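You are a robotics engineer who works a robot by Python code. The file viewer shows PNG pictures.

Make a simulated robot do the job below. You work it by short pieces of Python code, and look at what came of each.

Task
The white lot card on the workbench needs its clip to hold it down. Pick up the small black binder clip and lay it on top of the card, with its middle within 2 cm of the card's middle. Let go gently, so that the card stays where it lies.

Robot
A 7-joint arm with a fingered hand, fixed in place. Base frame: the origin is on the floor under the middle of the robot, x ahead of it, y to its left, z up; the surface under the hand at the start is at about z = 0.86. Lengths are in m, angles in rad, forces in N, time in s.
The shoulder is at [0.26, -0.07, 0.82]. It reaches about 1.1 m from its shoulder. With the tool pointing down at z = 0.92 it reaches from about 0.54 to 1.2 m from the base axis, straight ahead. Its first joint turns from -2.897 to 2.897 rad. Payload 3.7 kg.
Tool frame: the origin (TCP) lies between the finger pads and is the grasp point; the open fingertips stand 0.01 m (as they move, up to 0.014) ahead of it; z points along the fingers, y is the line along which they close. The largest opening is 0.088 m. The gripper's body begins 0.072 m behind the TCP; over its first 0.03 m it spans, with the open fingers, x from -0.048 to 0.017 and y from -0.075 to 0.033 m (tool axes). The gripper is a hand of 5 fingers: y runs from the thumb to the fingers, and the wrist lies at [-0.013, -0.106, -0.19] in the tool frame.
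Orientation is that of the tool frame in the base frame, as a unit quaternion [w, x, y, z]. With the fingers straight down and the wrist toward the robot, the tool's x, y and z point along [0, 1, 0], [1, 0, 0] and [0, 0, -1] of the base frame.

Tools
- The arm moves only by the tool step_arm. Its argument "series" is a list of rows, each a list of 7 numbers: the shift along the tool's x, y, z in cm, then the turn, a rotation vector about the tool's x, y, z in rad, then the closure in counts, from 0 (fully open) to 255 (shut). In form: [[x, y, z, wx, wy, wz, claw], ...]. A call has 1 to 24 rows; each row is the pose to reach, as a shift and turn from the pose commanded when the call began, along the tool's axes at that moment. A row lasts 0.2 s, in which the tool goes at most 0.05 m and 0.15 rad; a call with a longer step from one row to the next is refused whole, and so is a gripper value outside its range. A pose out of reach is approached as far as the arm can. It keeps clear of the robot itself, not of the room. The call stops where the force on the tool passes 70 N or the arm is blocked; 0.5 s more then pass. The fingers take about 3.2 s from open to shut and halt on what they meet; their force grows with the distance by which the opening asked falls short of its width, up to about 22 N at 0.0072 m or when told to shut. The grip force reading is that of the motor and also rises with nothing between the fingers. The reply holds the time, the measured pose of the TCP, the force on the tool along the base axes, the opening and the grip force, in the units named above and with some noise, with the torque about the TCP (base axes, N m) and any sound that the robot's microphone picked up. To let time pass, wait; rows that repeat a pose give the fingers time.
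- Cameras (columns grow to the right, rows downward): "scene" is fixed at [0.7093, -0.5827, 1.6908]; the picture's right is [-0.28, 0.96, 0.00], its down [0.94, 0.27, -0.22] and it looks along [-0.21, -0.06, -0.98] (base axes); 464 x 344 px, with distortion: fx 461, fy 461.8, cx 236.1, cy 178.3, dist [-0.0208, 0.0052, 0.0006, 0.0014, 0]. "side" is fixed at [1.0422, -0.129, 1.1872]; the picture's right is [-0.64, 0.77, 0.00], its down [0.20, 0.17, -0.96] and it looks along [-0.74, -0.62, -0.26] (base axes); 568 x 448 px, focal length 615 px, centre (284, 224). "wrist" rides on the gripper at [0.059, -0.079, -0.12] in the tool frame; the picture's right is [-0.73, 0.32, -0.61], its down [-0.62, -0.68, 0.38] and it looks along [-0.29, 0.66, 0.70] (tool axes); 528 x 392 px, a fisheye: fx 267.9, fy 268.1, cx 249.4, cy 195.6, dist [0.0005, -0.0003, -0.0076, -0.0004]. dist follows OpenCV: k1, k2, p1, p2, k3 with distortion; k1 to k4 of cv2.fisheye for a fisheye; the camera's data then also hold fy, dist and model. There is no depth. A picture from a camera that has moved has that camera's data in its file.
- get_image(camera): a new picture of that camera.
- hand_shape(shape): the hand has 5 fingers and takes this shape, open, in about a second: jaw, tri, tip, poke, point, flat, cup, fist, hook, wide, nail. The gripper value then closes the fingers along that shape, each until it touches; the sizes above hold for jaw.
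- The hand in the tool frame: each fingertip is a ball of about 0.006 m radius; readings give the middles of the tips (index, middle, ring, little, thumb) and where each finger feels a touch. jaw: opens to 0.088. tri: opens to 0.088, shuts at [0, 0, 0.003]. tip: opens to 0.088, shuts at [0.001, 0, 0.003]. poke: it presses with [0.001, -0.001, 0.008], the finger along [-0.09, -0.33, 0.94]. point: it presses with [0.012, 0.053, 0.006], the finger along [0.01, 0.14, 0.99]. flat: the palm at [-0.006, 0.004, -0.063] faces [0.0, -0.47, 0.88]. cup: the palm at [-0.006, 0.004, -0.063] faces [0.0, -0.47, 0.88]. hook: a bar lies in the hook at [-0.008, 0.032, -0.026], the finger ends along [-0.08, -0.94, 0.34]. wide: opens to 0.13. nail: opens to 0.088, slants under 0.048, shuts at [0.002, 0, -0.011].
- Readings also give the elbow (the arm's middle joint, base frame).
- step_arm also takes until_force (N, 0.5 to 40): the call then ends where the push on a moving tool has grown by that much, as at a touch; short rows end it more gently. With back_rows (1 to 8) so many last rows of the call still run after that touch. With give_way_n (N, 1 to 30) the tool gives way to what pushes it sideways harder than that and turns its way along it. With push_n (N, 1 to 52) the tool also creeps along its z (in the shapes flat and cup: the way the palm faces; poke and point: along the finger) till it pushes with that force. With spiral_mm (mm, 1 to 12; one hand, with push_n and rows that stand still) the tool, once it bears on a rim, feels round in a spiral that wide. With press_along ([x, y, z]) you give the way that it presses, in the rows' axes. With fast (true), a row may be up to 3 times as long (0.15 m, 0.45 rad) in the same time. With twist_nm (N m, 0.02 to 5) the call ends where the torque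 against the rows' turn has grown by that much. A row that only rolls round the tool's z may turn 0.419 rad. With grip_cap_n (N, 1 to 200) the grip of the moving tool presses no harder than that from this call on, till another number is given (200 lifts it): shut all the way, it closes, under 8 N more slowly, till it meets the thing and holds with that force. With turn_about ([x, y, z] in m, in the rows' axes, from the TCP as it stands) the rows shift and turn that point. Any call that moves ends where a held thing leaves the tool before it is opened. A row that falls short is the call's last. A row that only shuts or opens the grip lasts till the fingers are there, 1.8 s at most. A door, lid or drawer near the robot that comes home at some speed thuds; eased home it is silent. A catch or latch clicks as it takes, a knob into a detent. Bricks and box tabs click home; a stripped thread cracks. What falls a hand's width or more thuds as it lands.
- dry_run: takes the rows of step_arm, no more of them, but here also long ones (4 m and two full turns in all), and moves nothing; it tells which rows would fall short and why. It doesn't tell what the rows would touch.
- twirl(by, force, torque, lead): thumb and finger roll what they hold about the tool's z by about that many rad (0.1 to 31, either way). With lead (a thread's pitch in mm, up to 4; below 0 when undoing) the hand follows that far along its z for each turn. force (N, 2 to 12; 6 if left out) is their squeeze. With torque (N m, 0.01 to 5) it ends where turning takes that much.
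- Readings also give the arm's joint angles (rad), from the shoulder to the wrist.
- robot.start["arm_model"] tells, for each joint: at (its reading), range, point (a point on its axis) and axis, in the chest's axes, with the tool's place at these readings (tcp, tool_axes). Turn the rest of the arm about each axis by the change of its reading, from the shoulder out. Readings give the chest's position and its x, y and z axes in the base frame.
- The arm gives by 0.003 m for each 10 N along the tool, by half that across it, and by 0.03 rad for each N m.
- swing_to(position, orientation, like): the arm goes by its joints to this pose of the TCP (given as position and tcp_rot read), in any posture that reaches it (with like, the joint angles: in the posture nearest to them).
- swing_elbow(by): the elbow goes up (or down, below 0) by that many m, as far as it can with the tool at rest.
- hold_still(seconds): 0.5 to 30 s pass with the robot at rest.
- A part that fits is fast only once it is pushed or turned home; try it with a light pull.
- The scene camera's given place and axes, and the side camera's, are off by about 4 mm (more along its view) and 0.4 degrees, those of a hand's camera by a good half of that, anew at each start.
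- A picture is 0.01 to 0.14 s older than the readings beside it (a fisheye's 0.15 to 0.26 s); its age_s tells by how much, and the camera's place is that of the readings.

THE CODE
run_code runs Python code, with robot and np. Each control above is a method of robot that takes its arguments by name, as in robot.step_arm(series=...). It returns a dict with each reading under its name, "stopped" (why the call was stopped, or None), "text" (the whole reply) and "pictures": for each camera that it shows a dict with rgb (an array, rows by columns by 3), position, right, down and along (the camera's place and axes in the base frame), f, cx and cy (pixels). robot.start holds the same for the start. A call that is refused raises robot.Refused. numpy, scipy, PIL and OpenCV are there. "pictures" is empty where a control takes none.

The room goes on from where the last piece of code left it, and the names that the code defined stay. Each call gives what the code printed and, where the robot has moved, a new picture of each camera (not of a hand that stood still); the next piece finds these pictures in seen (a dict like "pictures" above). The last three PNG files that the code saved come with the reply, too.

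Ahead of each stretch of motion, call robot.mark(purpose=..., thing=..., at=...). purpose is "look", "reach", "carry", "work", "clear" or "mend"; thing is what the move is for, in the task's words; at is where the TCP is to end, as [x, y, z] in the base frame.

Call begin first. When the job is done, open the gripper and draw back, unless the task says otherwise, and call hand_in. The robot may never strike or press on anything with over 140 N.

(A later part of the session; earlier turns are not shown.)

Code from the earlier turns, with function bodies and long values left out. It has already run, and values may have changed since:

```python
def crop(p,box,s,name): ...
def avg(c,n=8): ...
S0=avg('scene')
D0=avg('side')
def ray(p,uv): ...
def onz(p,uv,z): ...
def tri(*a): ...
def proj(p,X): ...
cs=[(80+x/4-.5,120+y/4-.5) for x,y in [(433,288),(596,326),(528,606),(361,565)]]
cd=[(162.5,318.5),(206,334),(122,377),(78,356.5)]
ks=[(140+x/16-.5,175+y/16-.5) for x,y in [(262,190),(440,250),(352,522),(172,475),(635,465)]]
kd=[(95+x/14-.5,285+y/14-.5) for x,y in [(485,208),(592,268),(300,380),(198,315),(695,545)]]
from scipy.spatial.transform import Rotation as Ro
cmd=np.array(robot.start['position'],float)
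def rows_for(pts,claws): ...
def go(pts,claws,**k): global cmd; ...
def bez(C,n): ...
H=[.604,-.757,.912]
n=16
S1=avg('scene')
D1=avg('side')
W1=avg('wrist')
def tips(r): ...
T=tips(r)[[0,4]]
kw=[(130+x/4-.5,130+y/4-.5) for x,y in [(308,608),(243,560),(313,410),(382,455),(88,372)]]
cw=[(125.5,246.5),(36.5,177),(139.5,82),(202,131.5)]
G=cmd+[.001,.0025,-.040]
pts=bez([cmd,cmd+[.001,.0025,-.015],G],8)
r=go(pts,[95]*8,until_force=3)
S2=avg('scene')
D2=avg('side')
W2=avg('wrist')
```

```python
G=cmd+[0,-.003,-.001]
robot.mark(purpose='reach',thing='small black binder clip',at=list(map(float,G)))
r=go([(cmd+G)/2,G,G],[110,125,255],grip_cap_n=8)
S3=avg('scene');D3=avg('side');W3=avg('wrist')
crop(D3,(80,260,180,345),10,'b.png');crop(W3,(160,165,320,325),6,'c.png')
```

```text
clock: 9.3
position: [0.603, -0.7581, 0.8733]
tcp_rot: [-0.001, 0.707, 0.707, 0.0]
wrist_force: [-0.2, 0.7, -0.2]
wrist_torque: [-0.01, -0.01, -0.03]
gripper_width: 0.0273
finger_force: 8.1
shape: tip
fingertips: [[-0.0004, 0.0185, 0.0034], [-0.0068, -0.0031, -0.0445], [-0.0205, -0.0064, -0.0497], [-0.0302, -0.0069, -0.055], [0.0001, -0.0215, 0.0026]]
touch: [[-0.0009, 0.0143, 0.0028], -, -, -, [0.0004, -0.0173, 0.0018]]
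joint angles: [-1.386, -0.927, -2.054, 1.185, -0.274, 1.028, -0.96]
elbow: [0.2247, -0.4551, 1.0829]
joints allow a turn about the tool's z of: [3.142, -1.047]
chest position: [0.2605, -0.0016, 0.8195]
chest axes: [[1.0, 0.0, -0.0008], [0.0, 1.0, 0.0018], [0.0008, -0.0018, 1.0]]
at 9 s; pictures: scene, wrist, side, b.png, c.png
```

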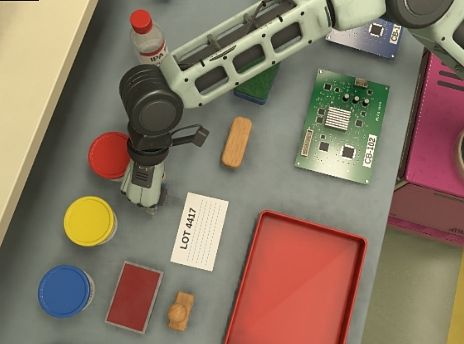

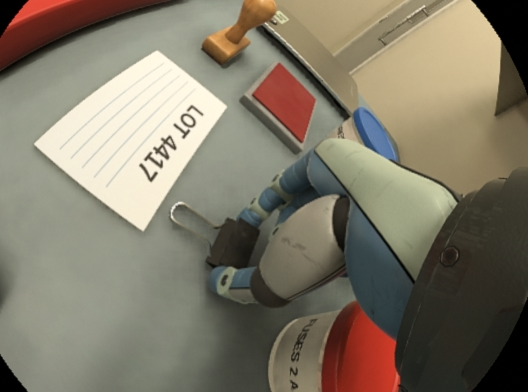

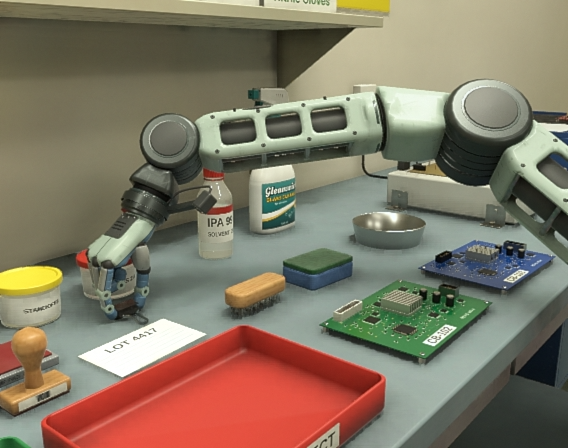

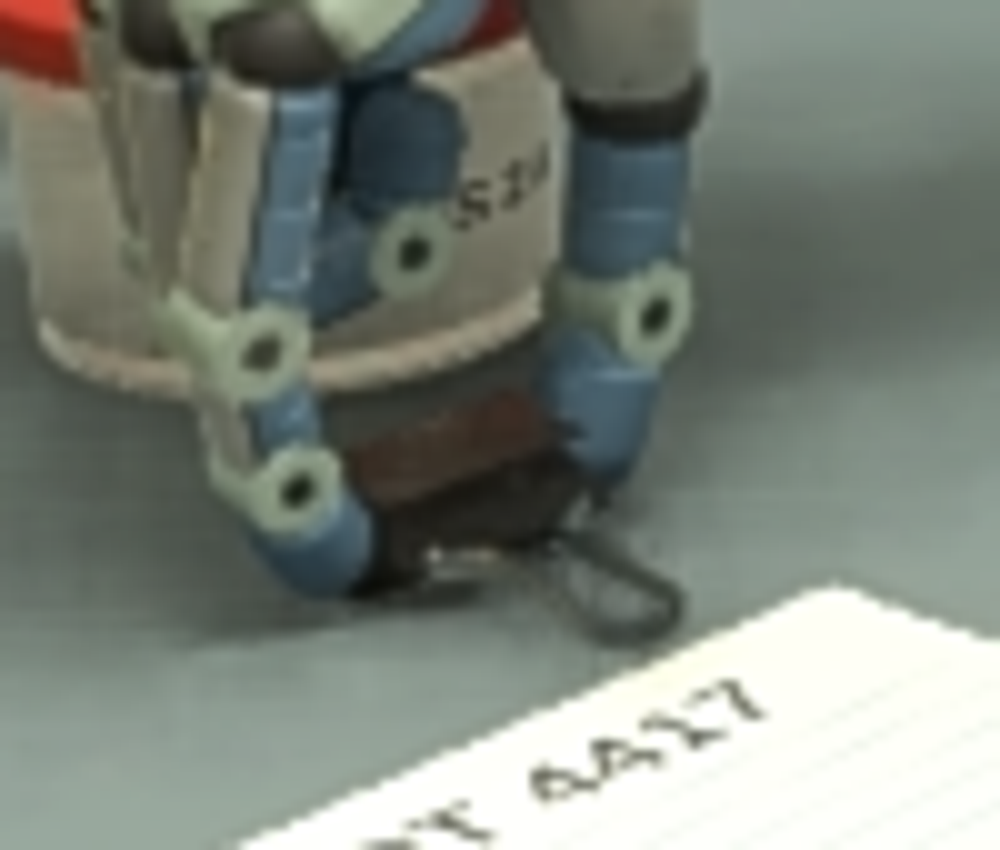

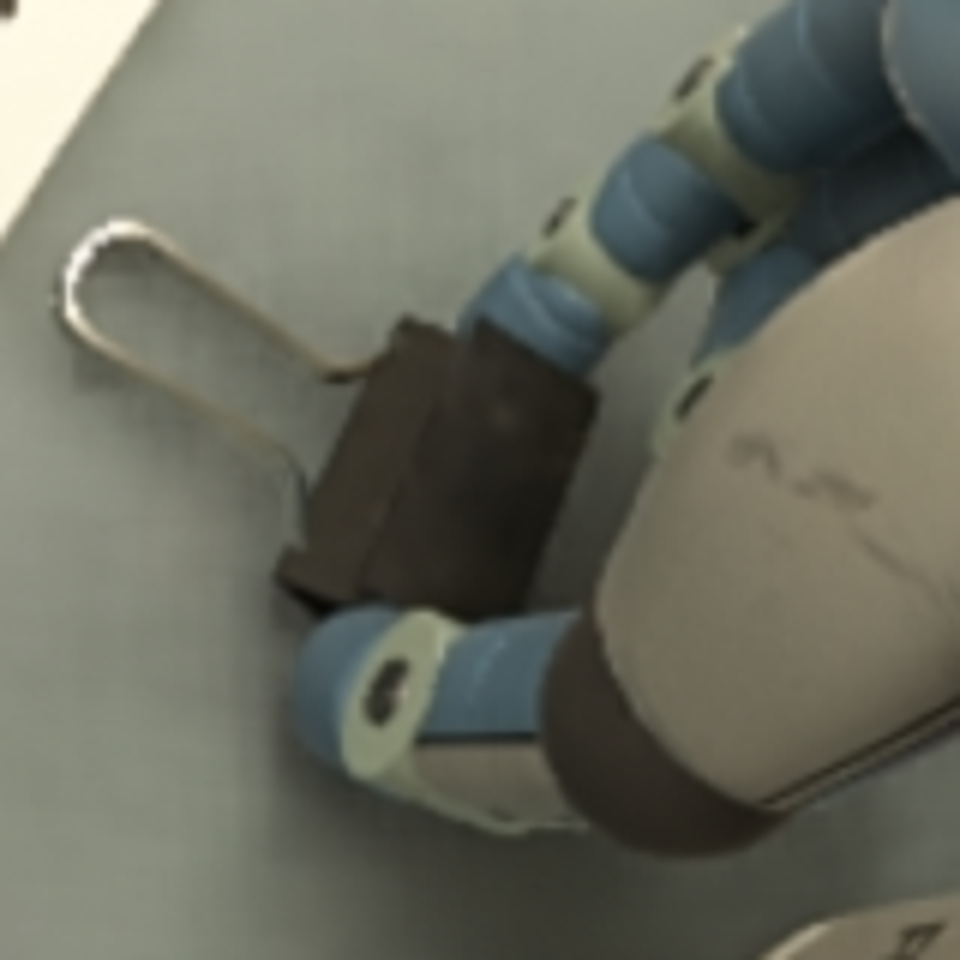

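```python
G0=cmd.copy();Pl=G0+[.0375,.0815,.001]
robot.mark(purpose='carry',thing='small black binder clip',at=list(map(float,Pl)))
pts=bez([G0,G0+[0,0,.05],Pl+[0,0,.05],Pl+[0,0,.011]],12)
r=go(pts,[255]*12)
S4=avg('scene');D4=avg('side');W4=avg('wrist')
crop(S4,(150,175,250,280),8,'a.png');crop(D4,(70,280,220,390),7,'b.png');crop(W4,(110,130,350,370),4,'c.png')
```

```text
clock: 12.0
position: [0.6433, -0.6769, 0.8851]
tcp_rot: [-0.001, 0.707, 0.707, 0.0]
wrist_force: [1.1, 0.1, -0.2]
wrist_torque: [0.0, -0.04, -0.02]
gripper_width: 0.0273
finger_force: 8.2
shape: tip
fingertips: [[-0.0004, 0.0185, 0.0034], [-0.0063, -0.0017, -0.0489], [-0.021, -0.005, -0.0552], [-0.0314, -0.0044, -0.0593], [0.0001, -0.0215, 0.0026]]
touch: [[-0.0001, 0.0137, 0.0027], -, -, -, [0.0, -0.0183, 0.002]]
joint angles: [-1.363, -0.798, -2.033, 1.417, -0.223, 0.881, -0.873]
elbow: [0.227, -0.4151, 1.1303]
joints allow a turn about the tool's z of: [3.316, -1.396]
chest position: [0.2605, -0.0014, 0.8194]
chest axes: [[1.0, 0.0, -0.0008], [0.0, 1.0, 0.0016], [0.0008, -0.0016, 1.0]]
at 12 s; pictures: scene, wrist, side, a.png, b.png, c.png
```

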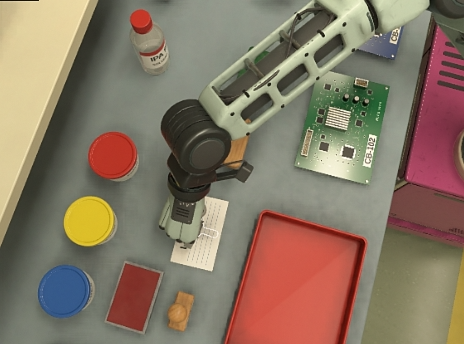

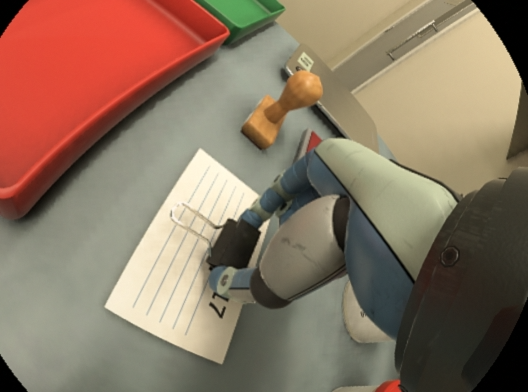

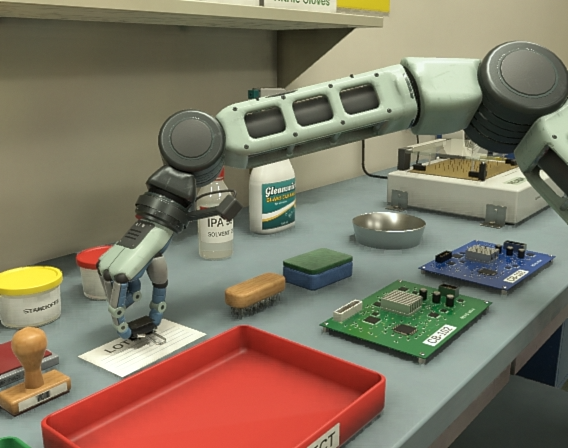

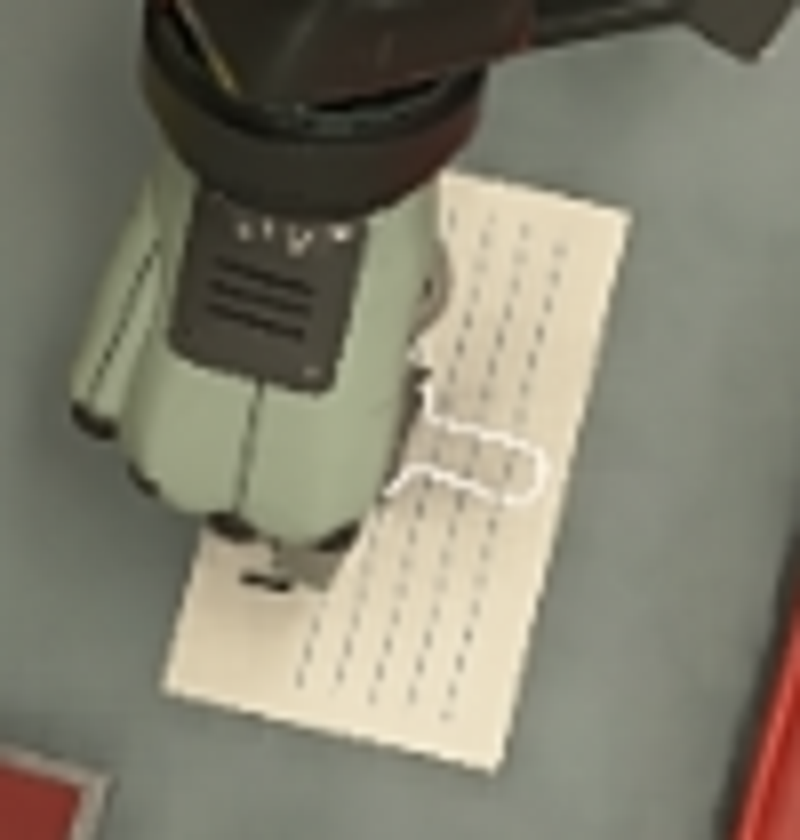

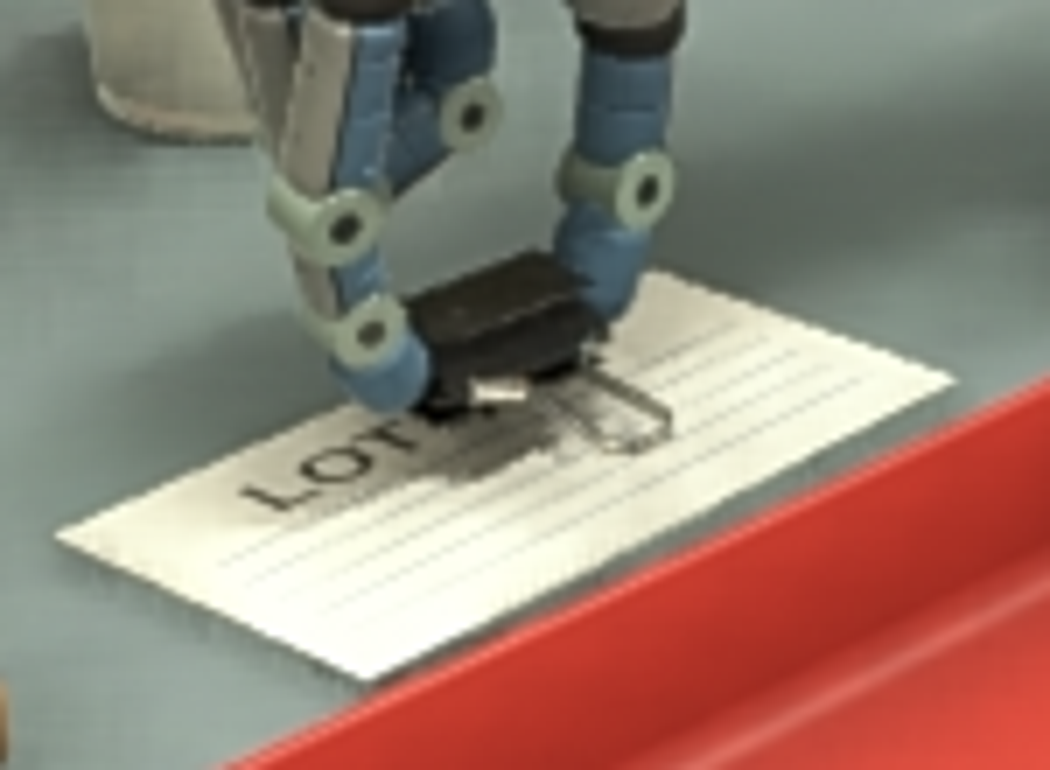

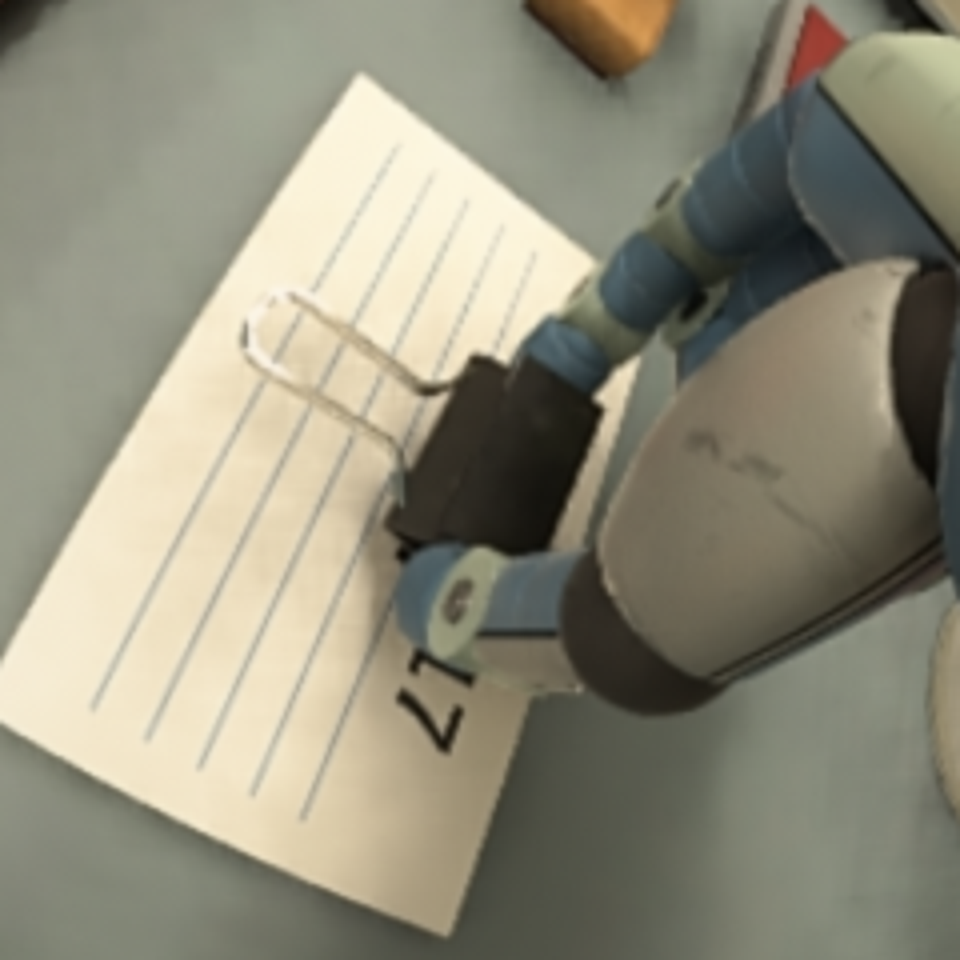

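```python
robot.mark(purpose='carry',thing='small black binder clip',at=list(map(float,Pl)))
dz=[.003,.006,.008,.0095,.0105,.0115,.0125,.0135,.0145]
r=go([cmd-[0,0,d] for d in dz],[255]*len(dz),until_force=1.5)
D5=avg('side');W5=avg('wrist')
crop(D5,(70,280,220,390),7,'b.png');crop(W5,(110,130,350,370),4,'c.png')
```

```text
clock: 14.0
position: [0.6411, -0.676, 0.8742]
tcp_rot: [-0.001, 0.707, 0.707, 0.0]
wrist_force: [0.0, -0.4, 0.8]
wrist_torque: [0.02, 0.03, -0.01]
gripper_width: 0.0253
finger_force: 7.7
shape: tip
fingertips: [[-0.0004, 0.0185, 0.0034], [-0.0063, -0.0017, -0.0489], [-0.0203, -0.0039, -0.0552], [-0.0314, -0.0044, -0.0593], [-0.0007, -0.0215, 0.0029]]
touch: [[0.0001, 0.0144, 0.0028], -, -, -, [-0.0004, -0.0189, 0.0032]]
joint angles: [-1.36, -0.808, -2.035, 1.433, -0.232, 0.864, -0.873]
elbow: [0.2239, -0.4232, 1.1308]
joints allow a turn about the tool's z of: [3.316, -1.396]
chest position: [0.2604, -0.0014, 0.8195]
chest axes: [[1.0, 0.0, -0.0008], [0.0, 1.0, 0.0016], [0.0008, -0.0016, 1.0]]
stopped in row 8: the force on the tool changed by as much as was asked; the commanded pose now lies on the row's line, as far along as the tool got
at 14 s; pictures: scene, wrist, side, b.png, c.png
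```

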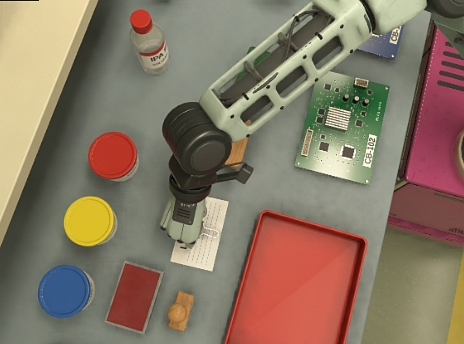

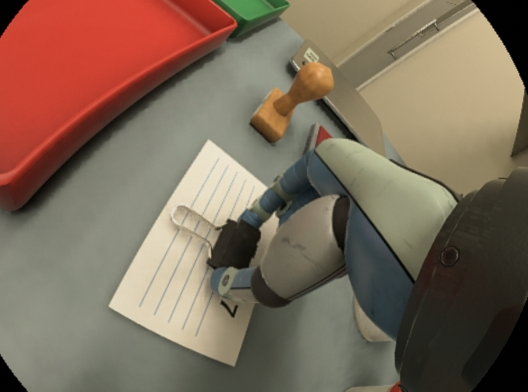

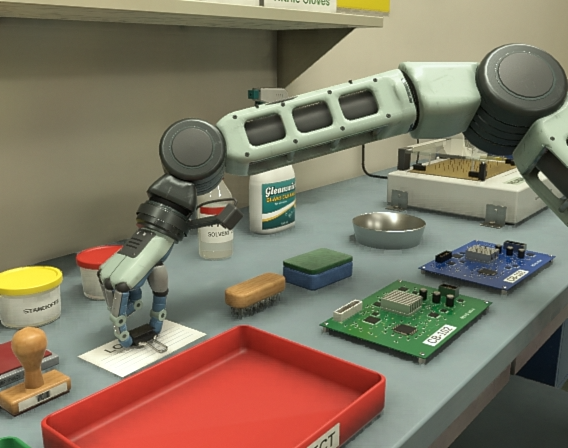

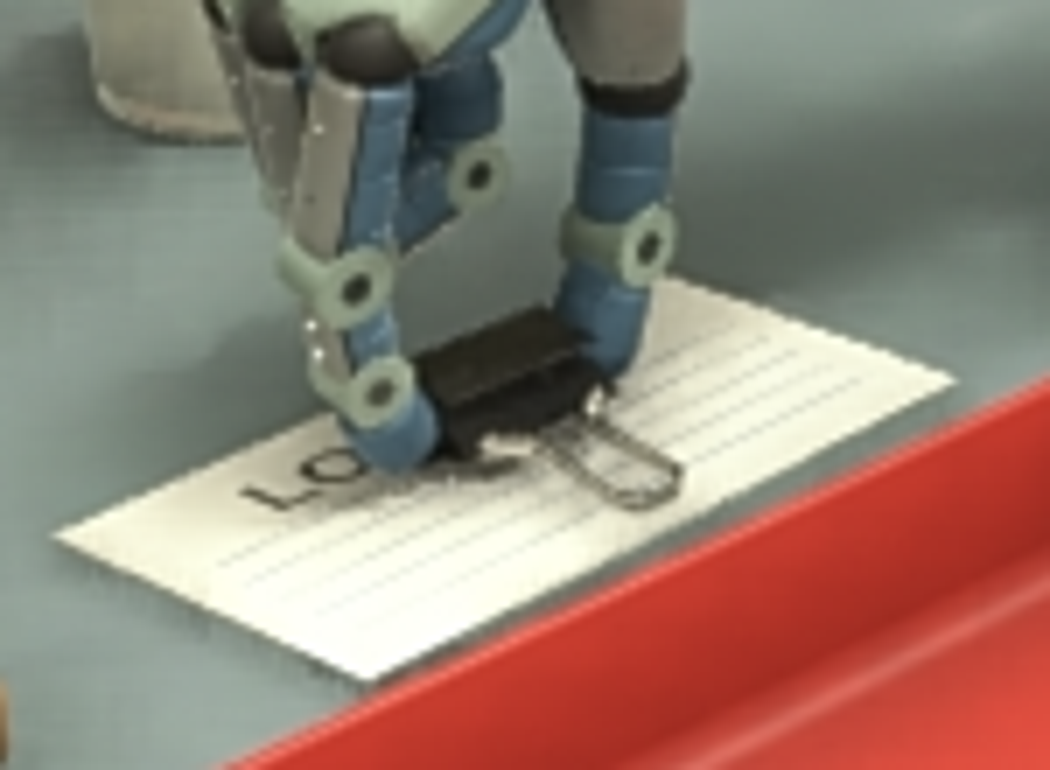

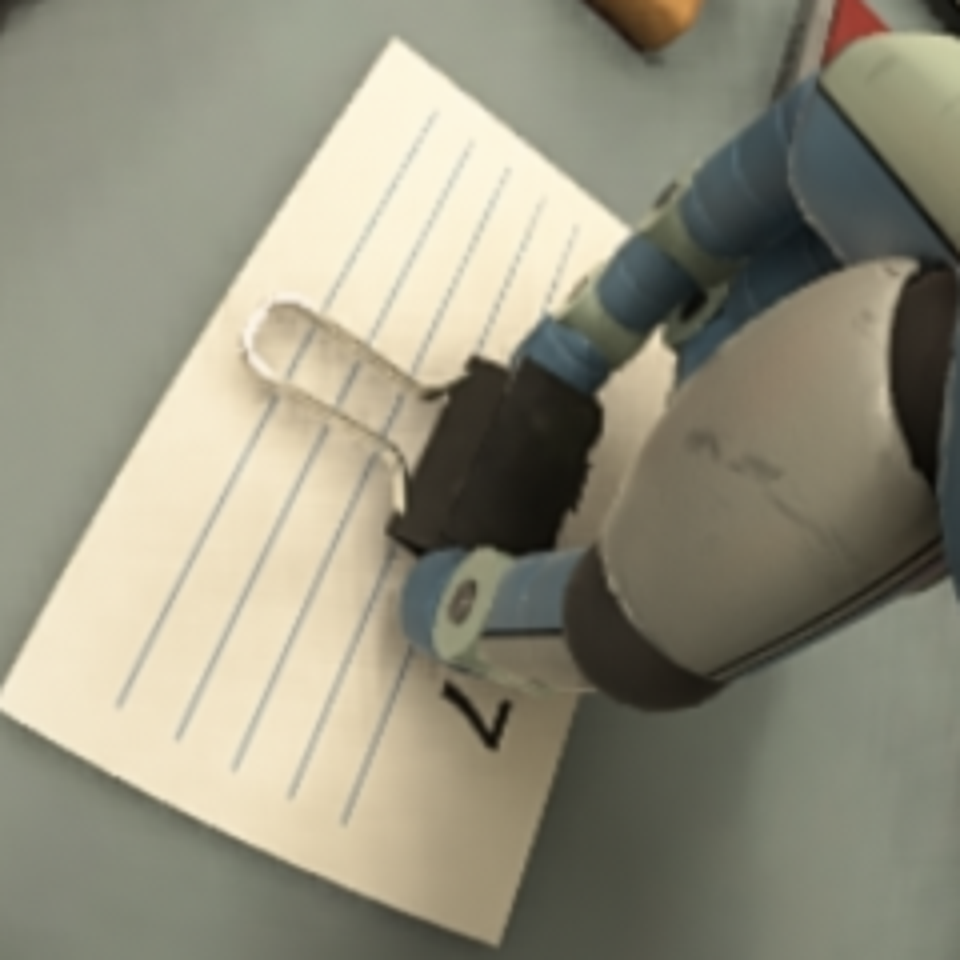

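```python
E=cmd+[-.07,.06,.13]
robot.mark(purpose='clear',thing='small black binder clip',at=list(map(float,E)))
r=go([cmd],[105])
if r['gripper_width']>.042:
    pts=bez([cmd,cmd+[0,0,.06],cmd+[-.01,.01,.10],E],10)
    r=go(pts,np.maximum(np.linspace(95,-30,10),0))
S6=avg('scene');D6=avg('side')
crop(S6,(150,175,250,280),8,'a.png');crop(D6,(70,280,220,390),7,'b.png');crop(S0,(150,175,250,280),8,'c.png')
```

```text
clock: 15.5
position: [0.6411, -0.676, 0.8738]
tcp_rot: [-0.001, 0.707, 0.707, 0.0]
wrist_force: [0.2, -0.8, 0.0]
mean force: [-0.25, -0.02, 0.58]
wrist_torque: [-0.02, -0.02, 0.01]
gripper_width: 0.0524
finger_force: 0.0
shape: tip
fingertips: [[0.0007, 0.0314, 0.0027], [-0.007, -0.0046, -0.0397], [-0.0203, -0.0055, -0.0475], [-0.031, -0.0055, -0.0537], [-0.0003, -0.0327, 0.0033]]
joint angles: [-1.36, -0.808, -2.035, 1.433, -0.232, 0.864, -0.873]
elbow: [0.2239, -0.4232, 1.1308]
joints allow a turn about the tool's z of: [3.316, -1.396]
chest position: [0.2605, -0.0014, 0.8194]
chest axes: [[1.0, 0.0, -0.0008], [0.0, 1.0, 0.0016], [0.0008, -0.0016, 1.0]]
clock: 17.9
position: [0.5717, -0.6171, 1.0039]
tcp_rot: [0.001, 0.707, 0.707, 0.0]
wrist_force: [0.6, -0.4, -0.7]
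wrist_torque: [0.01, 0.02, 0.0]
gripper_width: 0.0823
finger_force: 0.0
shape: tip
fingertips: [[-0.0007, 0.0494, 0.0019], [-0.0072, -0.0037, -0.0395], [-0.0203, -0.0055, -0.0475], [-0.0306, -0.0071, -0.0515], [0.0001, -0.0492, 0.0006]]
joint angles: [-1.101, -0.607, -1.836, 1.496, -0.098, 1.028, -0.888]
elbow: [0.1705, -0.335, 1.1951]
joints allow a turn about the tool's z of: [3.142, -1.396]
chest position: [0.2604, -0.0012, 0.8195]
chest axes: [[1.0, 0.0, -0.0007], [0.0, 1.0, 0.0014], [0.0007, -0.0014, 1.0]]
at 18 s; pictures: scene, wrist, side, a.png, b.png, c.png
```

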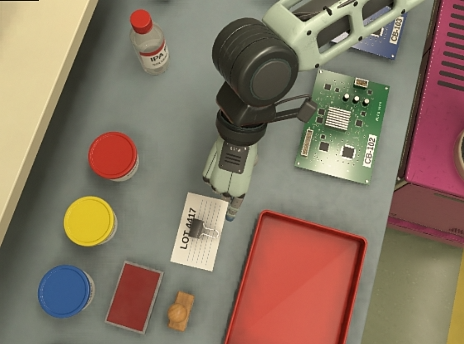

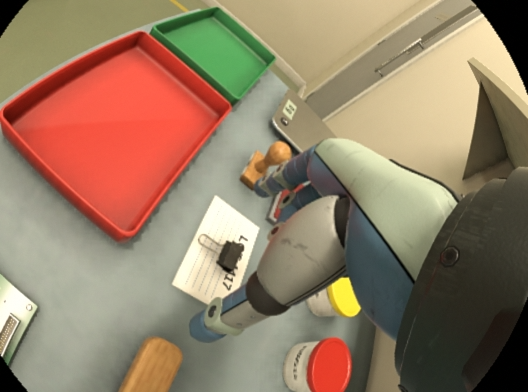

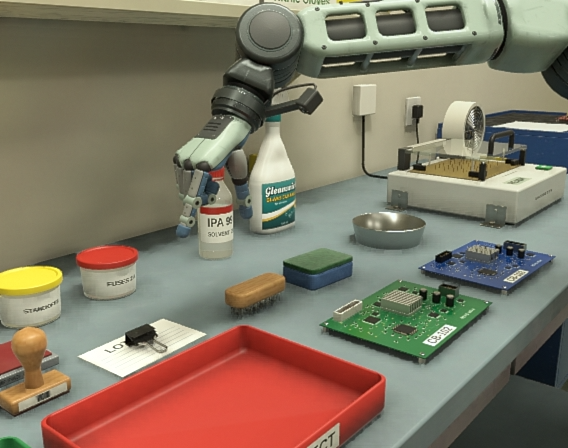

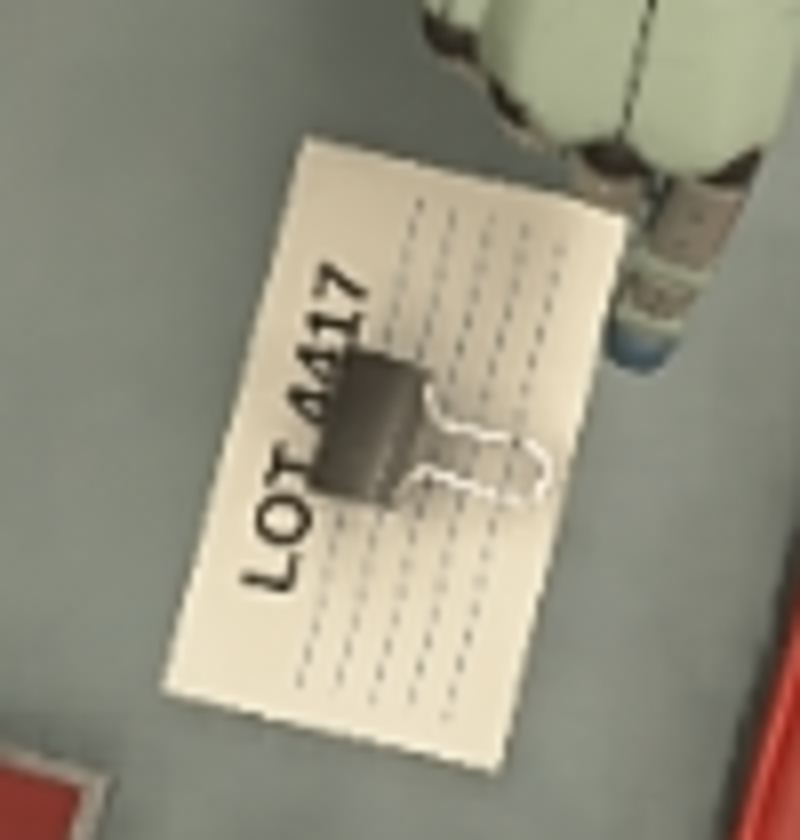

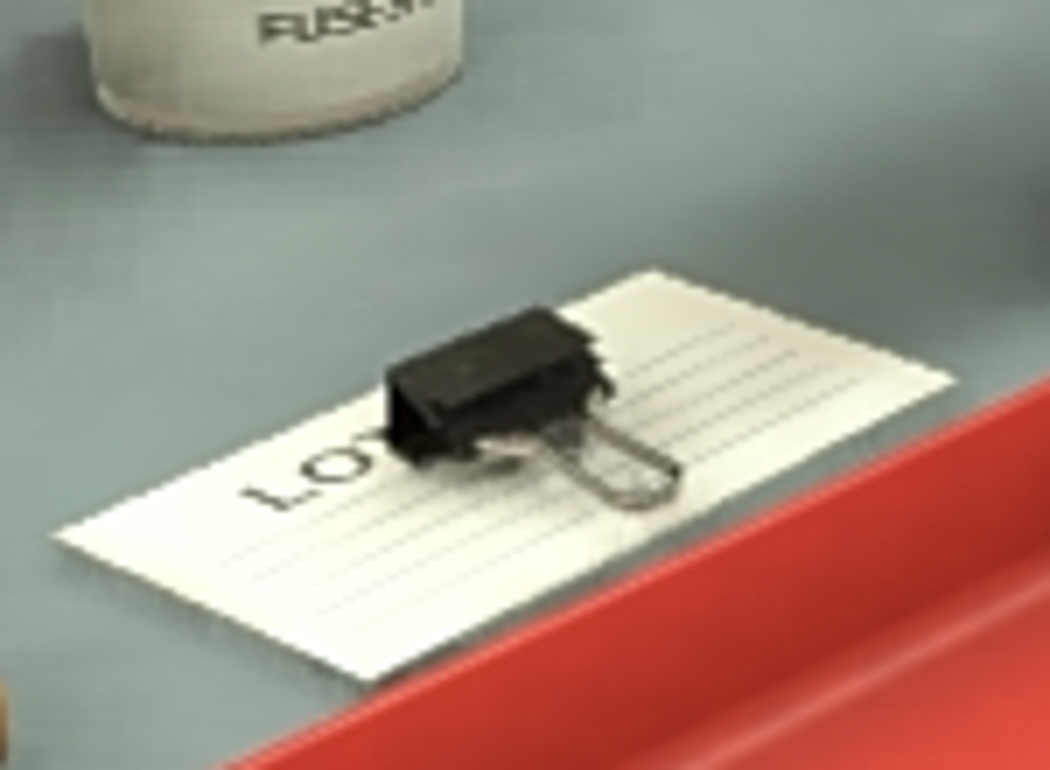

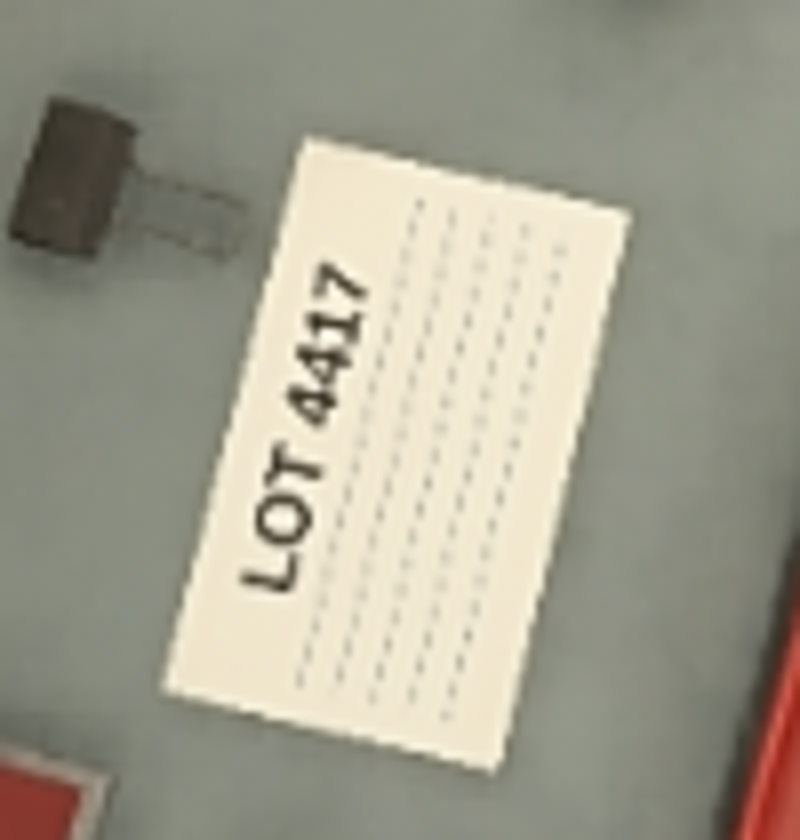

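```python
f=lambda x,y,z:onz(S6,(150+x/8-.5,175+y/8-.5),z)
card=np.mean([f(x,y,.861) for x,y in [(305,137),(632,212),(497,773),(162,690)]],0)
body=np.mean([f(x,y,.872) for x,y in [(348,345),(433,370),(393,508),(308,488)]],0)
whole=(f(328,416,.875)+f(548,472,.866))/2
print(card,body-card,whole-card,card-np.mean([onz(S0,a,.861) for a in cs],0))
```

```text
[ 0.6391 -0.6715  0.861 ] [-0.0017 -0.0064  0.011 ] [-0.0025  0.009   0.0095] [0.0001 0.     0.    ]
at 18 s; pictures: none, as the robot has not moved
```

Request:
hand_in()

```text
Handed in.
```

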